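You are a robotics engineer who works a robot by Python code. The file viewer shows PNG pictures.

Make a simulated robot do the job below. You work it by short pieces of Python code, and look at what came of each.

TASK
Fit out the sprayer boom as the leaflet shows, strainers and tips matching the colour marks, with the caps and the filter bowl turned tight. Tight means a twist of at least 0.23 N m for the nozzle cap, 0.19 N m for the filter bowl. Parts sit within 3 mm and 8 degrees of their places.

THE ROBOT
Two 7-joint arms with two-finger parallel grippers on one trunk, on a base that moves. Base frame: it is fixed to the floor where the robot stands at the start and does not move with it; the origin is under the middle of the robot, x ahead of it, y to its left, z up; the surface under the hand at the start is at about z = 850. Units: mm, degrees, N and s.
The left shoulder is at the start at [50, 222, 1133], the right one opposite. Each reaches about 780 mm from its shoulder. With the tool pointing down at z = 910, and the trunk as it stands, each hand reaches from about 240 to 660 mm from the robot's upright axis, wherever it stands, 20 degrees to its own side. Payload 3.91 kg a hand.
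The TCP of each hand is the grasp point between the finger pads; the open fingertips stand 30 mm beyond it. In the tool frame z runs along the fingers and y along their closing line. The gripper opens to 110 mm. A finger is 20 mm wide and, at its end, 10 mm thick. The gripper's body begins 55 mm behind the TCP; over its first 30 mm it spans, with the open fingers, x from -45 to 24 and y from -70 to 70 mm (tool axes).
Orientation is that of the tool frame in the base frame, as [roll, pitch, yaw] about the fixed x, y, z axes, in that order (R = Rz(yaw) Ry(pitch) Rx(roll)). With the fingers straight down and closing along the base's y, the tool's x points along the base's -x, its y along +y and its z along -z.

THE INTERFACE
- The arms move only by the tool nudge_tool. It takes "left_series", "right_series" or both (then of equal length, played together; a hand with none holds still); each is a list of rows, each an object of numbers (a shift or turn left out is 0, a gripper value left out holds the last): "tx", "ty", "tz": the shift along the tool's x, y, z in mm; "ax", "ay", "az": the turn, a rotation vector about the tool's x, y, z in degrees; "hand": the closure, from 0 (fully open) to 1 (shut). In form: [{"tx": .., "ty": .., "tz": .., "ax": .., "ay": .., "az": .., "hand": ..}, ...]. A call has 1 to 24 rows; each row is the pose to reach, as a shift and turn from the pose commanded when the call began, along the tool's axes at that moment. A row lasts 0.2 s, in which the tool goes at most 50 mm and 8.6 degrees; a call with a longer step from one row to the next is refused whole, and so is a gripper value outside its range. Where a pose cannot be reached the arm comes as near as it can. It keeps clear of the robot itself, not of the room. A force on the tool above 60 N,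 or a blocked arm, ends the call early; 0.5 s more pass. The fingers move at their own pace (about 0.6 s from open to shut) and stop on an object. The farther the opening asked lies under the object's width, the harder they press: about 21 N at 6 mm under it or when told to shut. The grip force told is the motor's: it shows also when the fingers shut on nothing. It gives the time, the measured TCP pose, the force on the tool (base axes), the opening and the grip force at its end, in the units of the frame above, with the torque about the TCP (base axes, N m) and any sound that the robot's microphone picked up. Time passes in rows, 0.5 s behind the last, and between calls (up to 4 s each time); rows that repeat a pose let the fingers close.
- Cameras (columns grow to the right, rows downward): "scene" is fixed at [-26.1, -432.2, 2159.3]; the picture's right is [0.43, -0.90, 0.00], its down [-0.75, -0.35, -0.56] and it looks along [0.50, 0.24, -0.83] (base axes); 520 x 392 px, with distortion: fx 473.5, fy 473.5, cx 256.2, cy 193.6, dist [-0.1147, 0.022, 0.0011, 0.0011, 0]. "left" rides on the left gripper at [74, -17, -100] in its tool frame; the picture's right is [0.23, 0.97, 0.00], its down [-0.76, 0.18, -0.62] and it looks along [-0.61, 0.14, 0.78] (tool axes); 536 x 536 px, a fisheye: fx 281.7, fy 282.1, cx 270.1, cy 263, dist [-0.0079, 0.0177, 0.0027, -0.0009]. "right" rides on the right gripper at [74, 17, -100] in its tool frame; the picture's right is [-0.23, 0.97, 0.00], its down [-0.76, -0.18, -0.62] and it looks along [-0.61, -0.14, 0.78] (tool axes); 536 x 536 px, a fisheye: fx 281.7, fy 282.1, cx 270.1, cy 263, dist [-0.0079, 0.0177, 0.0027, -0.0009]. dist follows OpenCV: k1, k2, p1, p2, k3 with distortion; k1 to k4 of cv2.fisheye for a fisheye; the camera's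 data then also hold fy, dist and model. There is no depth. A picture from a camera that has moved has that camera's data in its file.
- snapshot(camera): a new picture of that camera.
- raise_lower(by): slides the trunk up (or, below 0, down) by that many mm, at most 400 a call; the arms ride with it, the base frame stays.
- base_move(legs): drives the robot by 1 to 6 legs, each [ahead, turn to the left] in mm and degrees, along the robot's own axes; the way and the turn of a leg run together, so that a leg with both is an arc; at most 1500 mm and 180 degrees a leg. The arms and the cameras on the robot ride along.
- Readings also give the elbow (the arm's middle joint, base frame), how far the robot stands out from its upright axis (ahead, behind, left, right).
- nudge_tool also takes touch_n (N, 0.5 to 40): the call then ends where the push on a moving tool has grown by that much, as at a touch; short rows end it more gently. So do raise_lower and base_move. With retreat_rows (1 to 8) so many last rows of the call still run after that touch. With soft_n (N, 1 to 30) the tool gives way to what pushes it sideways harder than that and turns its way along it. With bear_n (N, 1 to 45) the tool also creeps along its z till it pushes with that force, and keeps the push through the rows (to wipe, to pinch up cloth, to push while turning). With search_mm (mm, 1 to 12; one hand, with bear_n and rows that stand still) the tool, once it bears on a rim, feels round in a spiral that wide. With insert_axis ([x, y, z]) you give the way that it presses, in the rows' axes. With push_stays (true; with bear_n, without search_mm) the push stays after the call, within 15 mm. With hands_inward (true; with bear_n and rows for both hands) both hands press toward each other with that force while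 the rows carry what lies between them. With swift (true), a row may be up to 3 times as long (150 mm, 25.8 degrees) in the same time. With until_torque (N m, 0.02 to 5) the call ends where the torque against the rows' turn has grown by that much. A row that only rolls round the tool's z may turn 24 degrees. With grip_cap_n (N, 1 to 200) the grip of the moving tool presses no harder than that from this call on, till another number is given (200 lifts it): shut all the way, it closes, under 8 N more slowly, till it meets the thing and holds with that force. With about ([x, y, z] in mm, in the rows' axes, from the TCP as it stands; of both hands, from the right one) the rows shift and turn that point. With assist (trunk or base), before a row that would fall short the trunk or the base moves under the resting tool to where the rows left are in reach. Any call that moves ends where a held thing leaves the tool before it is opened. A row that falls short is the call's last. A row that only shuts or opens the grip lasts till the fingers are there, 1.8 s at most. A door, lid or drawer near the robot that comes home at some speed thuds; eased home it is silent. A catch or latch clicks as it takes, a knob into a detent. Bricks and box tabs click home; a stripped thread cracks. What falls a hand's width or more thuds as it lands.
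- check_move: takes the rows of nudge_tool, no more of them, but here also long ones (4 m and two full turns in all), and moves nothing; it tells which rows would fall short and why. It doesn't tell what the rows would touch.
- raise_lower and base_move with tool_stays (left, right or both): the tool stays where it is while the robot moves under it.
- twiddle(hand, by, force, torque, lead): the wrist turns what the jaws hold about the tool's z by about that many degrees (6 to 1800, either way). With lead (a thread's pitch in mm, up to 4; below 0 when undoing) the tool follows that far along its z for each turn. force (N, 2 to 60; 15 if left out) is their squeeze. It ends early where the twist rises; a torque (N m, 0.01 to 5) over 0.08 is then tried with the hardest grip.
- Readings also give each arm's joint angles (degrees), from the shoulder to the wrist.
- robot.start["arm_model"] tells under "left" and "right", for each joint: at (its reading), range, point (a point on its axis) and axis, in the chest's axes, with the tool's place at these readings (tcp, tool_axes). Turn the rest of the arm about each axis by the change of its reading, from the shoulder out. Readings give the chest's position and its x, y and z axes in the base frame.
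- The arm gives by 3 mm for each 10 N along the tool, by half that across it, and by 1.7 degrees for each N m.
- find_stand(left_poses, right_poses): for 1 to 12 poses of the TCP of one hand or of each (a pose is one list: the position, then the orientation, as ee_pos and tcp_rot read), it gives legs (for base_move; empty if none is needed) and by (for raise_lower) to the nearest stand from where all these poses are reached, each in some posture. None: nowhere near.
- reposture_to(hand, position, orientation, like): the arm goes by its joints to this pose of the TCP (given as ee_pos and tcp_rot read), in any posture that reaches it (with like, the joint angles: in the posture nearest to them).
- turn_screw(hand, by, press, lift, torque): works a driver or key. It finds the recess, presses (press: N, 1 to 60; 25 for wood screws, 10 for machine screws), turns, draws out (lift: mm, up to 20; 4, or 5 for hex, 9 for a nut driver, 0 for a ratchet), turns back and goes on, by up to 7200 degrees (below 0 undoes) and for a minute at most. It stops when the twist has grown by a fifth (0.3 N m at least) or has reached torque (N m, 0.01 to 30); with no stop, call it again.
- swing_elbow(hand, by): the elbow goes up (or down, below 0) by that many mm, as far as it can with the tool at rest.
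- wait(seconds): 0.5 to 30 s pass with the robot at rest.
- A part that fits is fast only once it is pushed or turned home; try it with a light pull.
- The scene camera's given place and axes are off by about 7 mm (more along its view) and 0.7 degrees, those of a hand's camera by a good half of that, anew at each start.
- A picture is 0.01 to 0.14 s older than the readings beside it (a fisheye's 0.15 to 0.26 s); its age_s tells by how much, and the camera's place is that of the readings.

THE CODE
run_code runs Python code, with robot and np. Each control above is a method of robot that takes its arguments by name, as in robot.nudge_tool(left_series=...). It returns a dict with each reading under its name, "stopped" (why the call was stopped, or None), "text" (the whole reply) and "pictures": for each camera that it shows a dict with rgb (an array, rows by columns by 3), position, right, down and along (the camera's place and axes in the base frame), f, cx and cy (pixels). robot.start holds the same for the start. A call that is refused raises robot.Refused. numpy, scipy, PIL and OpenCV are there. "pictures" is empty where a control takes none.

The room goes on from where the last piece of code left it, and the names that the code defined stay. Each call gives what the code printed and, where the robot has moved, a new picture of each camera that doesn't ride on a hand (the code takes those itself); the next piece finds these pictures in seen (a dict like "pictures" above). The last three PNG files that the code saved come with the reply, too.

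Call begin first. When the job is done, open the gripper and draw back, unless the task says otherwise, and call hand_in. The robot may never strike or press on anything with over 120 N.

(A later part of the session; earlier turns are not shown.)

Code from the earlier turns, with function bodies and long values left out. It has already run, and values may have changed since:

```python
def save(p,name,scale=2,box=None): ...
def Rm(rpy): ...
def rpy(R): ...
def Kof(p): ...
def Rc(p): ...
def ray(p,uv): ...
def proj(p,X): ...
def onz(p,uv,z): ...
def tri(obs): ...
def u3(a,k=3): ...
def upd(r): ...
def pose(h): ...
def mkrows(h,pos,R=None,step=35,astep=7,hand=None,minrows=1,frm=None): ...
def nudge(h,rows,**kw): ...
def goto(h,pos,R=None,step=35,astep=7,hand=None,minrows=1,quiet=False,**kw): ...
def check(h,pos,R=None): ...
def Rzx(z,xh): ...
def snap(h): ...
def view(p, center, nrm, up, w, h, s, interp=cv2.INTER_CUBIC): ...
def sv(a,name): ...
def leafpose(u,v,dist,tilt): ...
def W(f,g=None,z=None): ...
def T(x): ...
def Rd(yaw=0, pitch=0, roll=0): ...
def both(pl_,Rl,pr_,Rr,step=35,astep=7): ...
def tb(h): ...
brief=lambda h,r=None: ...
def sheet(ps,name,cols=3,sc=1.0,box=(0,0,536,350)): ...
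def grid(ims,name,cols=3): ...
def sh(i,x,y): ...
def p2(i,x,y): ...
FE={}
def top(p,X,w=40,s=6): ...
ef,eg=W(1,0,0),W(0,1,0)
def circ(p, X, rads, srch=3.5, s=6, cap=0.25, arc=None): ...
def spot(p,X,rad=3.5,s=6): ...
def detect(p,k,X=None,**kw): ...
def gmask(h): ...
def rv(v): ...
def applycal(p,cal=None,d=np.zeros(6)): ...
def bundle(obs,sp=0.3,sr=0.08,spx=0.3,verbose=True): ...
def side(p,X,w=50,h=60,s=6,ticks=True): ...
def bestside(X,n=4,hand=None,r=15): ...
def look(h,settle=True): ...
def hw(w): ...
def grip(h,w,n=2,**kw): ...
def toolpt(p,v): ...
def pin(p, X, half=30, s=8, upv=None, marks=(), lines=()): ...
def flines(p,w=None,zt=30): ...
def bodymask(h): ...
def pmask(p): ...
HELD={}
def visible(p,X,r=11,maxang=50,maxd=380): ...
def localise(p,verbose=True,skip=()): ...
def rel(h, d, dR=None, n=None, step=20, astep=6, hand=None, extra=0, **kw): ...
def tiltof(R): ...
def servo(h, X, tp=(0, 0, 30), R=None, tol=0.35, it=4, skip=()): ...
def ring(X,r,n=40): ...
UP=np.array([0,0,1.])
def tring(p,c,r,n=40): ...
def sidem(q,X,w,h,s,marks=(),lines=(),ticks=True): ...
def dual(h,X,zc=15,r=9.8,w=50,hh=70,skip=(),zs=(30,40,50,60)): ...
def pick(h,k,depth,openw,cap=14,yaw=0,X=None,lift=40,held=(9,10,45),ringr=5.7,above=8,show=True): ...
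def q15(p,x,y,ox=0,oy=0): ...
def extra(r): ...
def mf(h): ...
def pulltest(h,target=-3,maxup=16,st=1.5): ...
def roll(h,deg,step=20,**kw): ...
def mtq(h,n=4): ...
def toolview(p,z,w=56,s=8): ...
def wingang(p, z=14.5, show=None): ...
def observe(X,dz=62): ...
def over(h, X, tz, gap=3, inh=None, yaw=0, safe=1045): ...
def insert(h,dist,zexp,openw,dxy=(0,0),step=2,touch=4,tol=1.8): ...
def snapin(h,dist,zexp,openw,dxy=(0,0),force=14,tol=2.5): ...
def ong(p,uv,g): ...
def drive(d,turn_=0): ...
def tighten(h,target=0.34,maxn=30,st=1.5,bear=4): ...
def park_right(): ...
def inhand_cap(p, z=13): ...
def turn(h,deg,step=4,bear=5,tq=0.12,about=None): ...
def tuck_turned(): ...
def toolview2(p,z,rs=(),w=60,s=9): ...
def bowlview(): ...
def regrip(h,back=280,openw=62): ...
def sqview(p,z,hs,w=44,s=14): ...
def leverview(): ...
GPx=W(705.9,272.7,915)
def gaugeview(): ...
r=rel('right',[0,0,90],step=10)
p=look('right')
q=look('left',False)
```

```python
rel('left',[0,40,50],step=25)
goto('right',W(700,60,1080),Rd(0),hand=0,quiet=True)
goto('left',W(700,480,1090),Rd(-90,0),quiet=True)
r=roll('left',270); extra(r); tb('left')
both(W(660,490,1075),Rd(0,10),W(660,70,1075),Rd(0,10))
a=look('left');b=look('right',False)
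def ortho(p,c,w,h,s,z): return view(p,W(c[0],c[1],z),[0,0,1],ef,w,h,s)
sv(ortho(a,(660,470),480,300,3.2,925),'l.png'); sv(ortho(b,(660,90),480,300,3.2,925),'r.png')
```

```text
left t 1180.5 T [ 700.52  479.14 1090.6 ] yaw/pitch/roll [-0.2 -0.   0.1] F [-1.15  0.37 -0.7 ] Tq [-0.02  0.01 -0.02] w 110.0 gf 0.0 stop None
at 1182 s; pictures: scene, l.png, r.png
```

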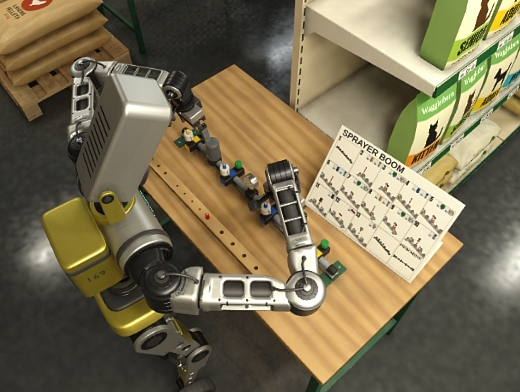

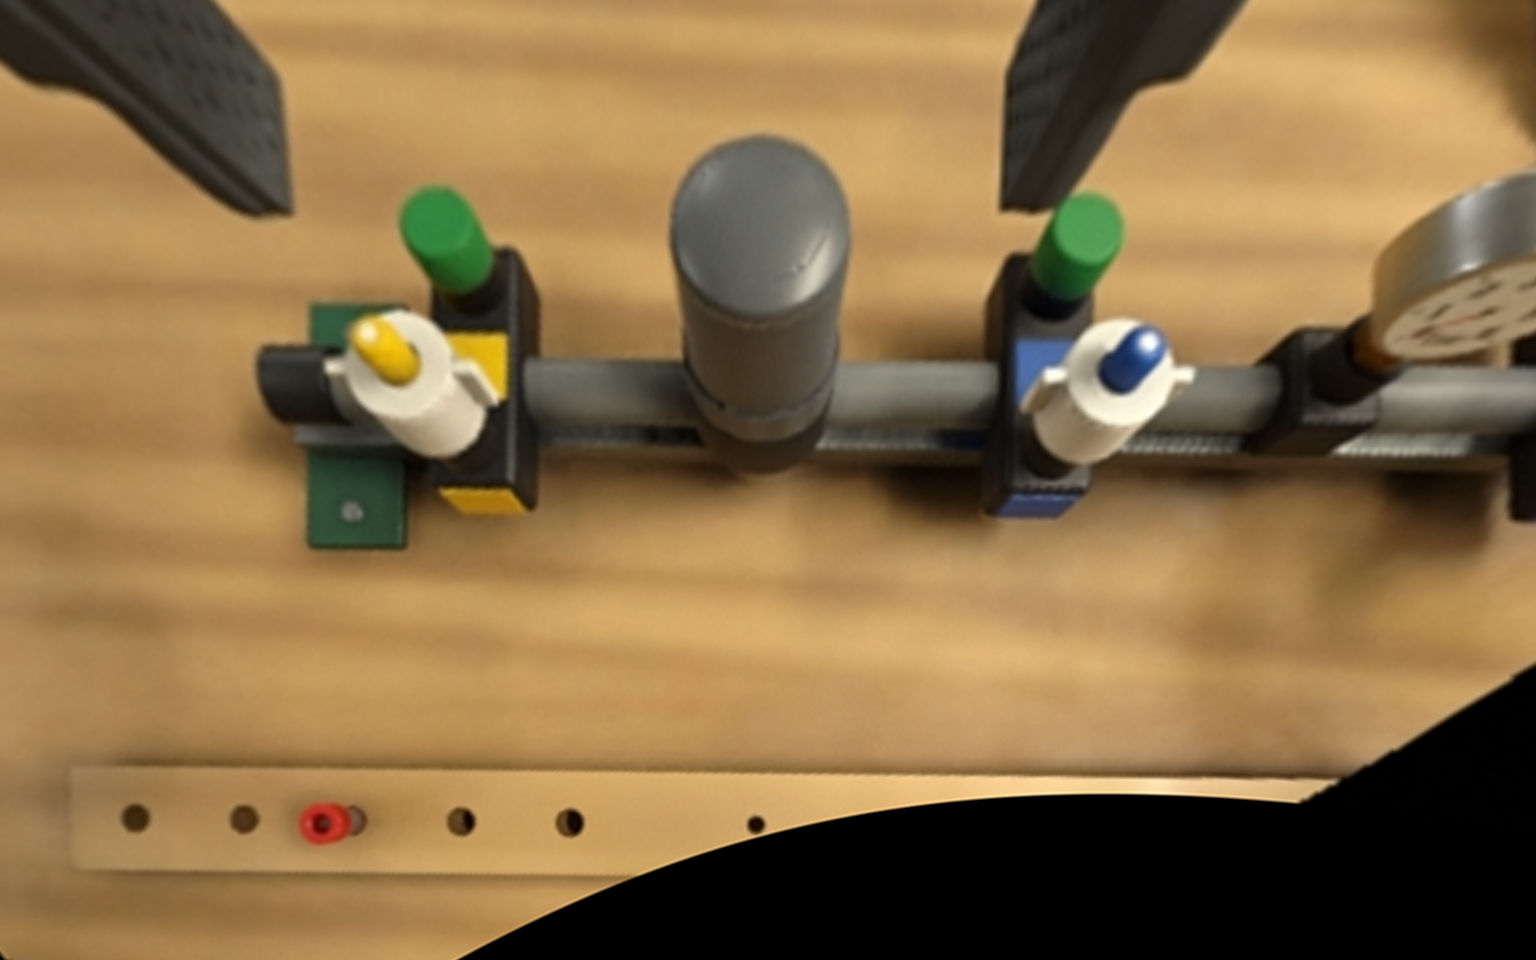

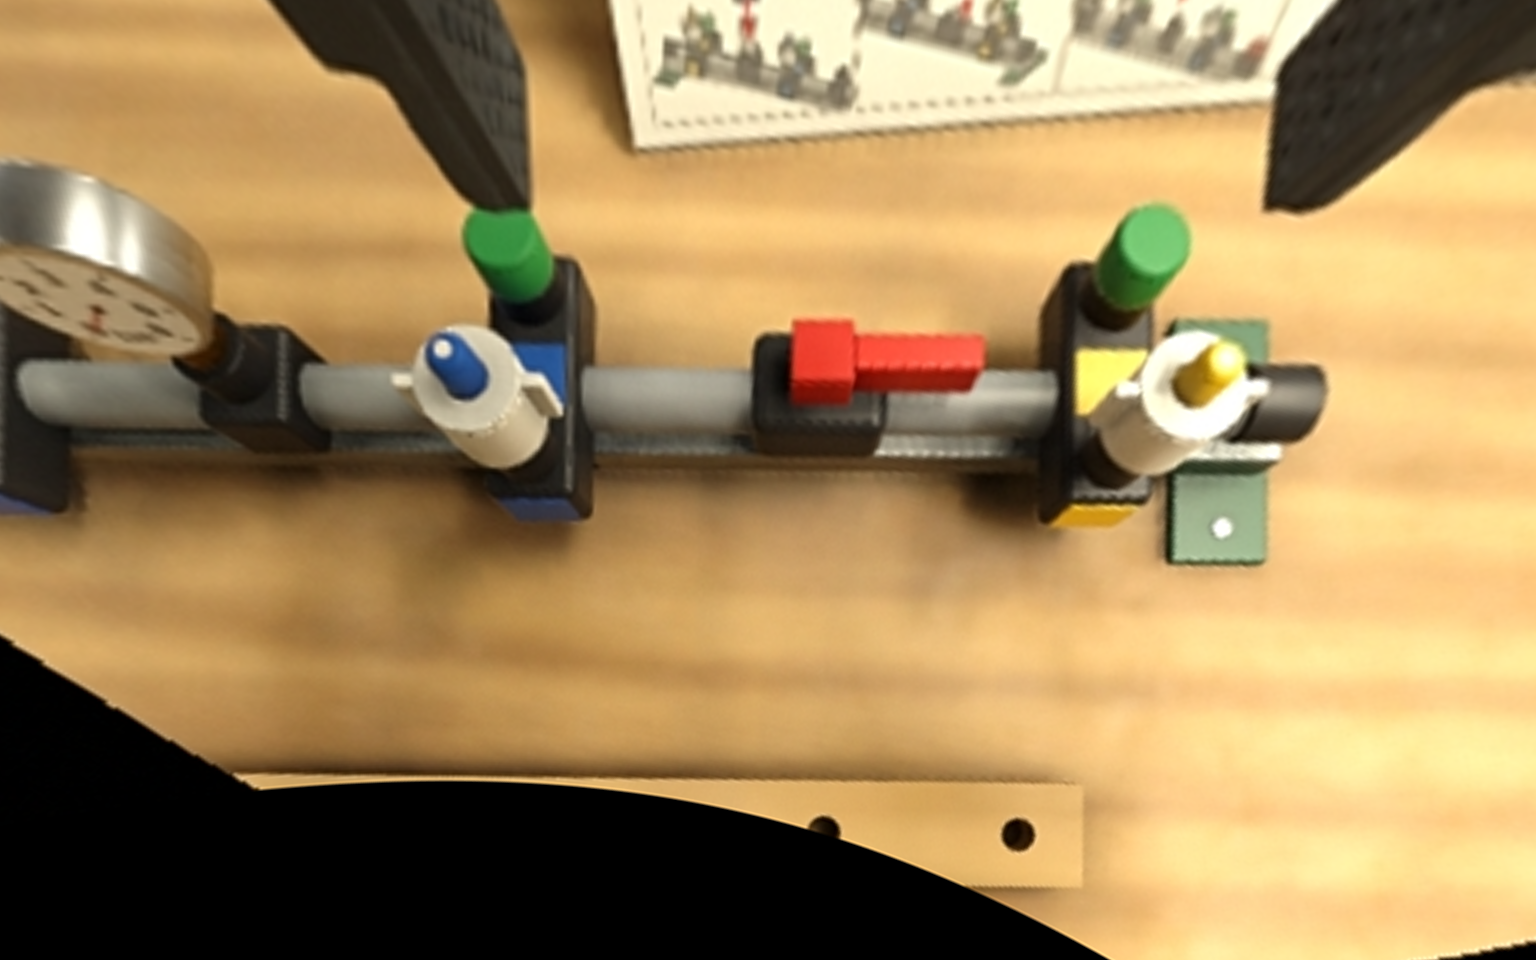

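```python
for h,k in(('left','P1'),('right','P3')):
    X=np.r_[FE[k][:2],931.5]
    goto(h,X+UP*120,Rd(0),hand=1.0,quiet=True); grip(h,0,n=3)
    goto(h,X+UP*42,Rd(0),step=12,quiet=True)
    r=rel(h,[0,0,-16],step=1,touch_n=3); tb(h); extra(r)
    if r['stopped']:
        r=nudge(h,[{'tz':0}]*8,bear_n=13); tb(h); extra(r)
    r=rel(h,[0,0,120],step=15); extra(r)
```

```text
left t 1188.9 T [737.79 571.32 962.7 ] yaw/pitch/roll [-0.2 -0.2 -0. ] F [-0.52  0.43 -0.1 ] Tq [ 0.04 -0.04  0.01] w 0.0 gf 15.0 stop stopped in row 14 (left hand): the force on the tool changed by as much as was asked; the commanded pose now lies on the row's line, as far along as the tool got
  >> stopped in row 14 (left hand): the force on the tool changed by as much as was asked; the commanded pose now lies on the row's line, as far along as the tool got
left t 1190.7 T [737.79 571.32 962.6 ] yaw/pitch/roll [-0.1 -0.2  0. ] F [-2.93  1.44 13.6 ] Tq [ 0.03  0.12 -0.02] w 0.0 gf 14.7 stop None
right t 1200.3 T [734.04 174.67 962.5 ] yaw/pitch/roll [-0.1 -0.2  0.1] F [-1.2   0.24  1.  ] Tq [0.02 0.01 0.  ] w 0.1 gf 14.7 stop stopped in row 16 (right hand): the force on the tool changed by as much as was asked; the commanded pose now lies on the row's line, as far along as the tool got
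  >> stopped in row 16 (right hand): the force on the tool changed by as much as was asked; the commanded pose now lies on the row's line, as far along as the tool got
right t 1202.2 T [733.99 174.76 962.4 ] yaw/pitch/roll [ 0.  -0.1  0.2] F [-1.52 -0.78 12.4 ] Tq [-0.06  0.04  0.  ] w 0.1 gf 14.7 stop None
at 1204 s; pictures: scene
```

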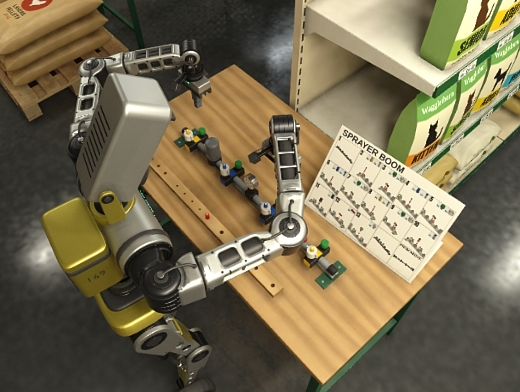

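```python
upd(robot.nudge_tool(left_series=[{'hand':0.0}]*3,right_series=[{'hand':0.0}]*3))
both(W(650,560,1130),Rd(0,15),W(600,-40,1130),Rd(0,15))
drive(-200); tb('left'); tb('right')
a=look('left'); b=look('right',False); s=robot.snapshot(camera='scene')['pictures']['scene']
save(s,'s.png',4,(110,60,470,340))
grid([view(a,W(690,460,920),[-0.75,0.33,0.6],[0,0,1],420,220,3),view(b,W(690,90,920),[-0.75,0.33,0.6],[0,0,1],420,220,3)],'a.png',1)
```

```text
axis [ 41.06 289.27   0.  ] heading -8.599999999999998
left t 1209.9 T [ 449.94  590.82 1129.  ] yaw/pitch/roll [-0.3 14.9  0.4] F [-0.47  0.56  0.5 ] Tq [-0.04  0.02  0.  ] w 109.9 gf 0.0 stop None
right t 1209.9 T [ 402.14  -10.51 1127.6 ] yaw/pitch/roll [ 0. 15. -0.] F [ 0.49 -0.11  0.2 ] Tq [0.02 0.04 0.02] w 109.6 gf 0.0 stop None
at 1210 s; pictures: scene, s.png, a.png
```

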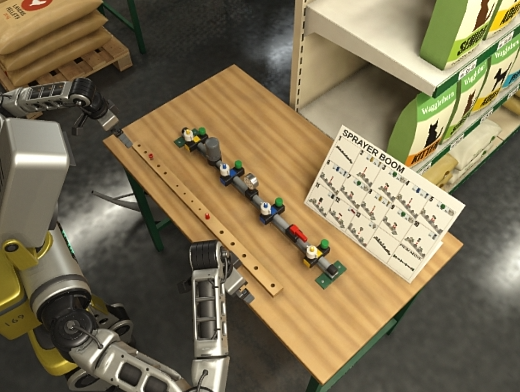

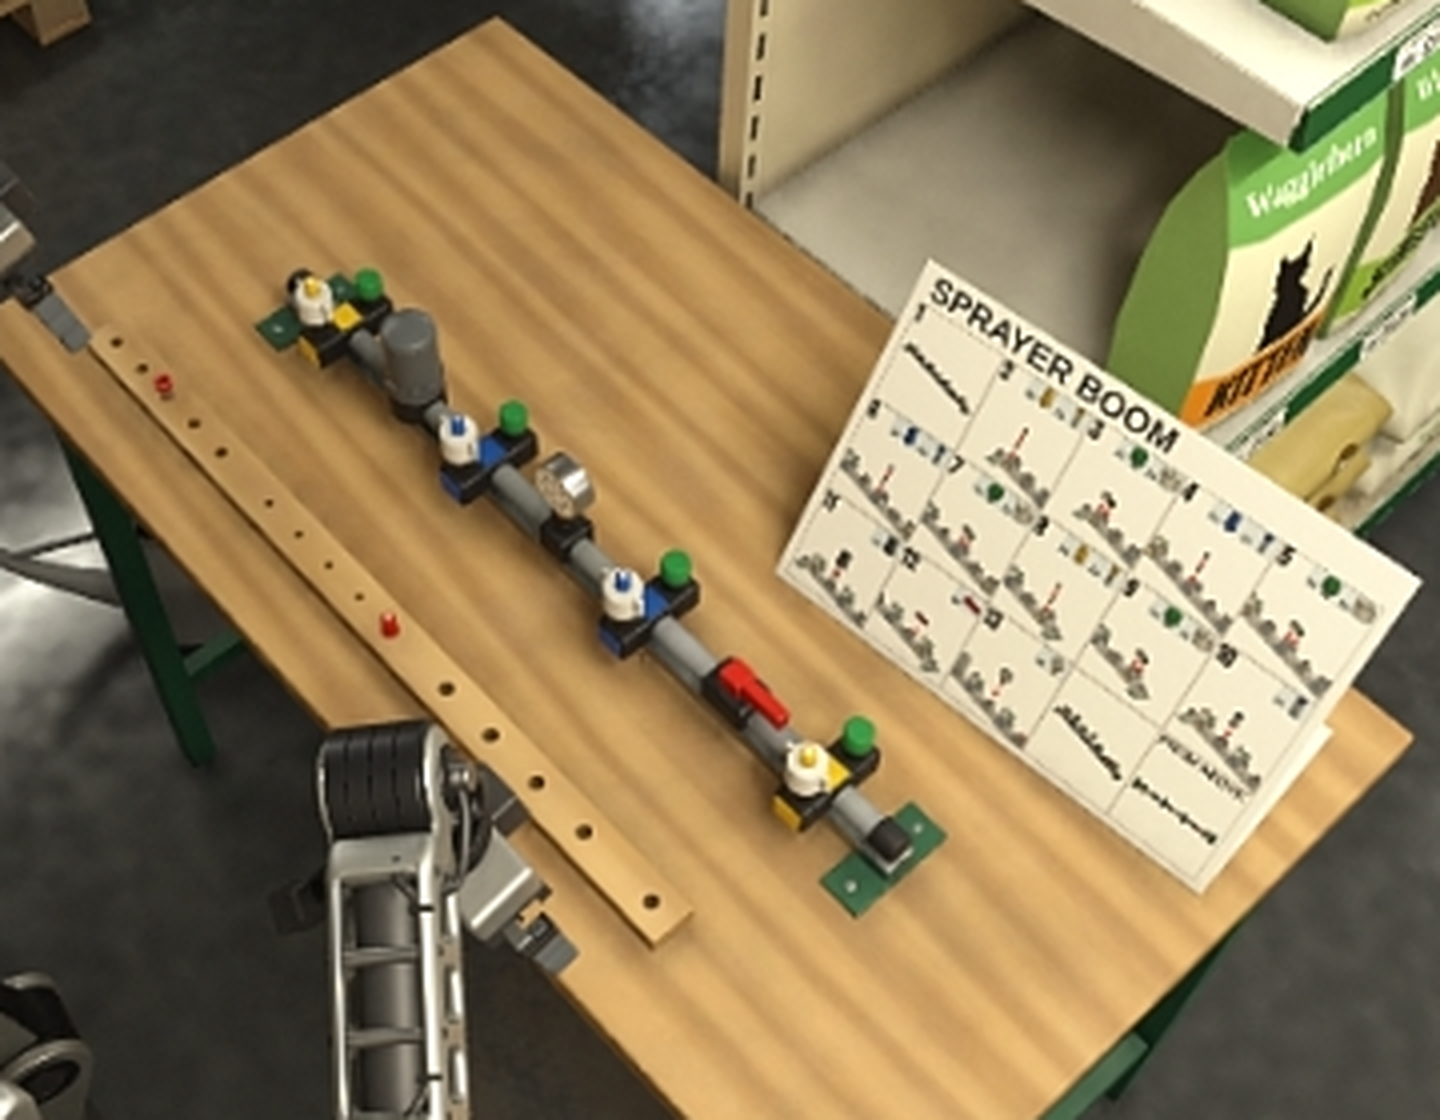

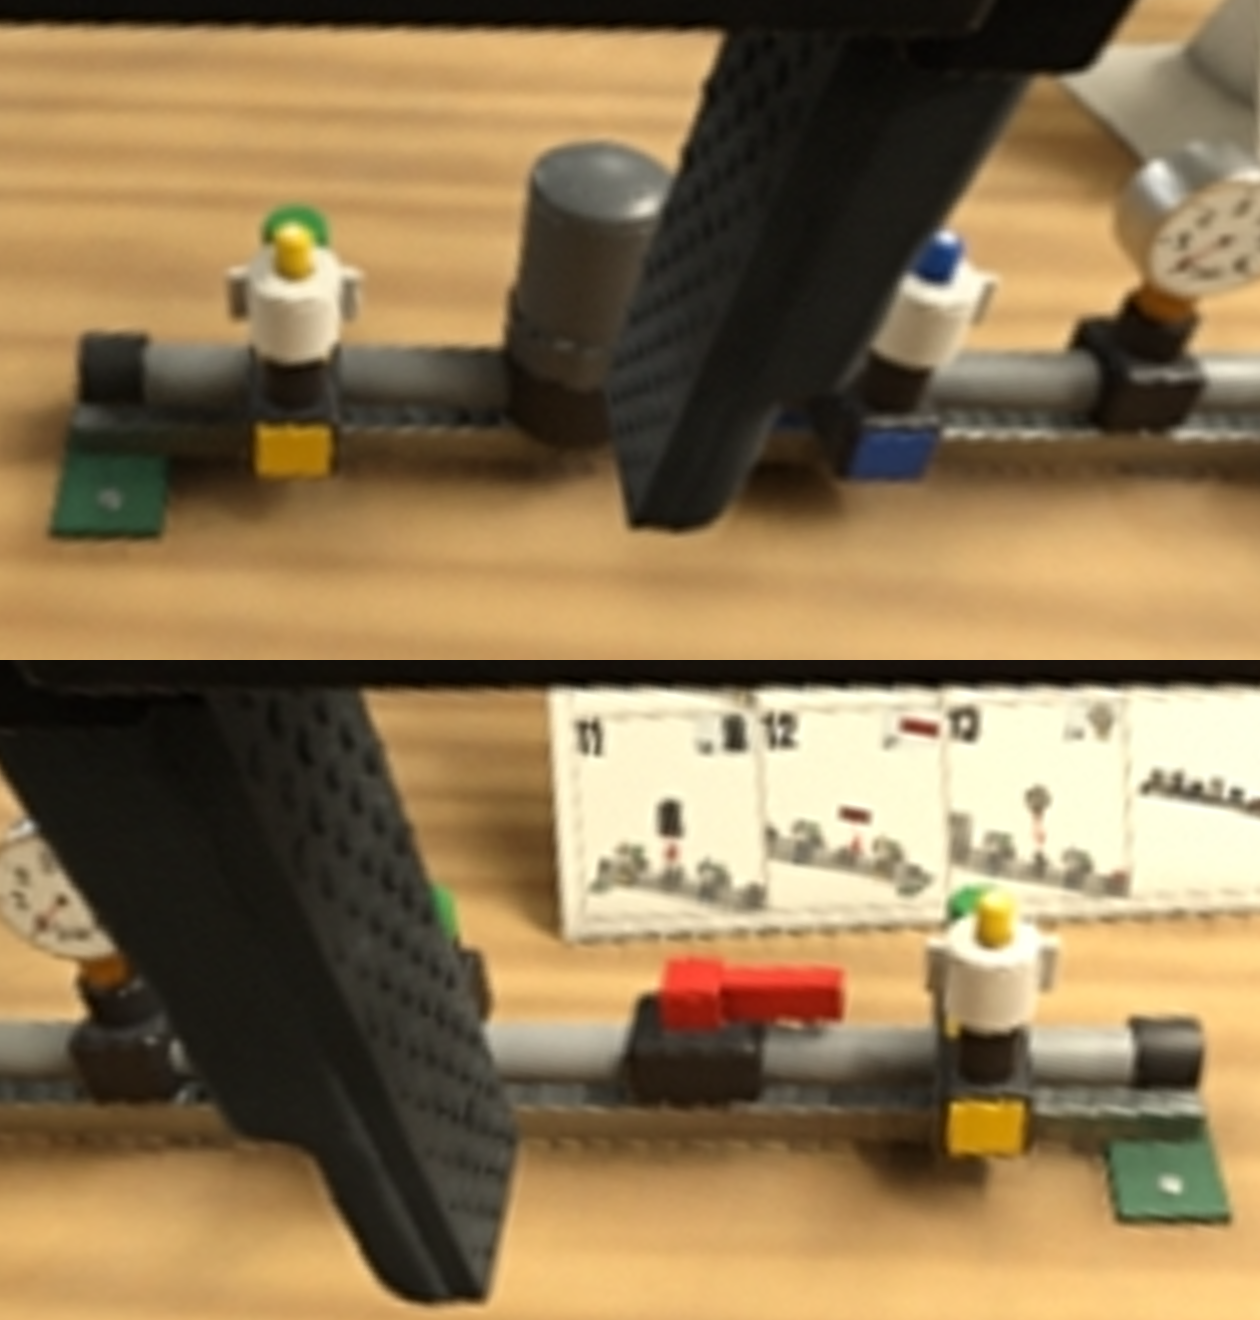

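Request:
hand_in()

```text
Handed in.
```

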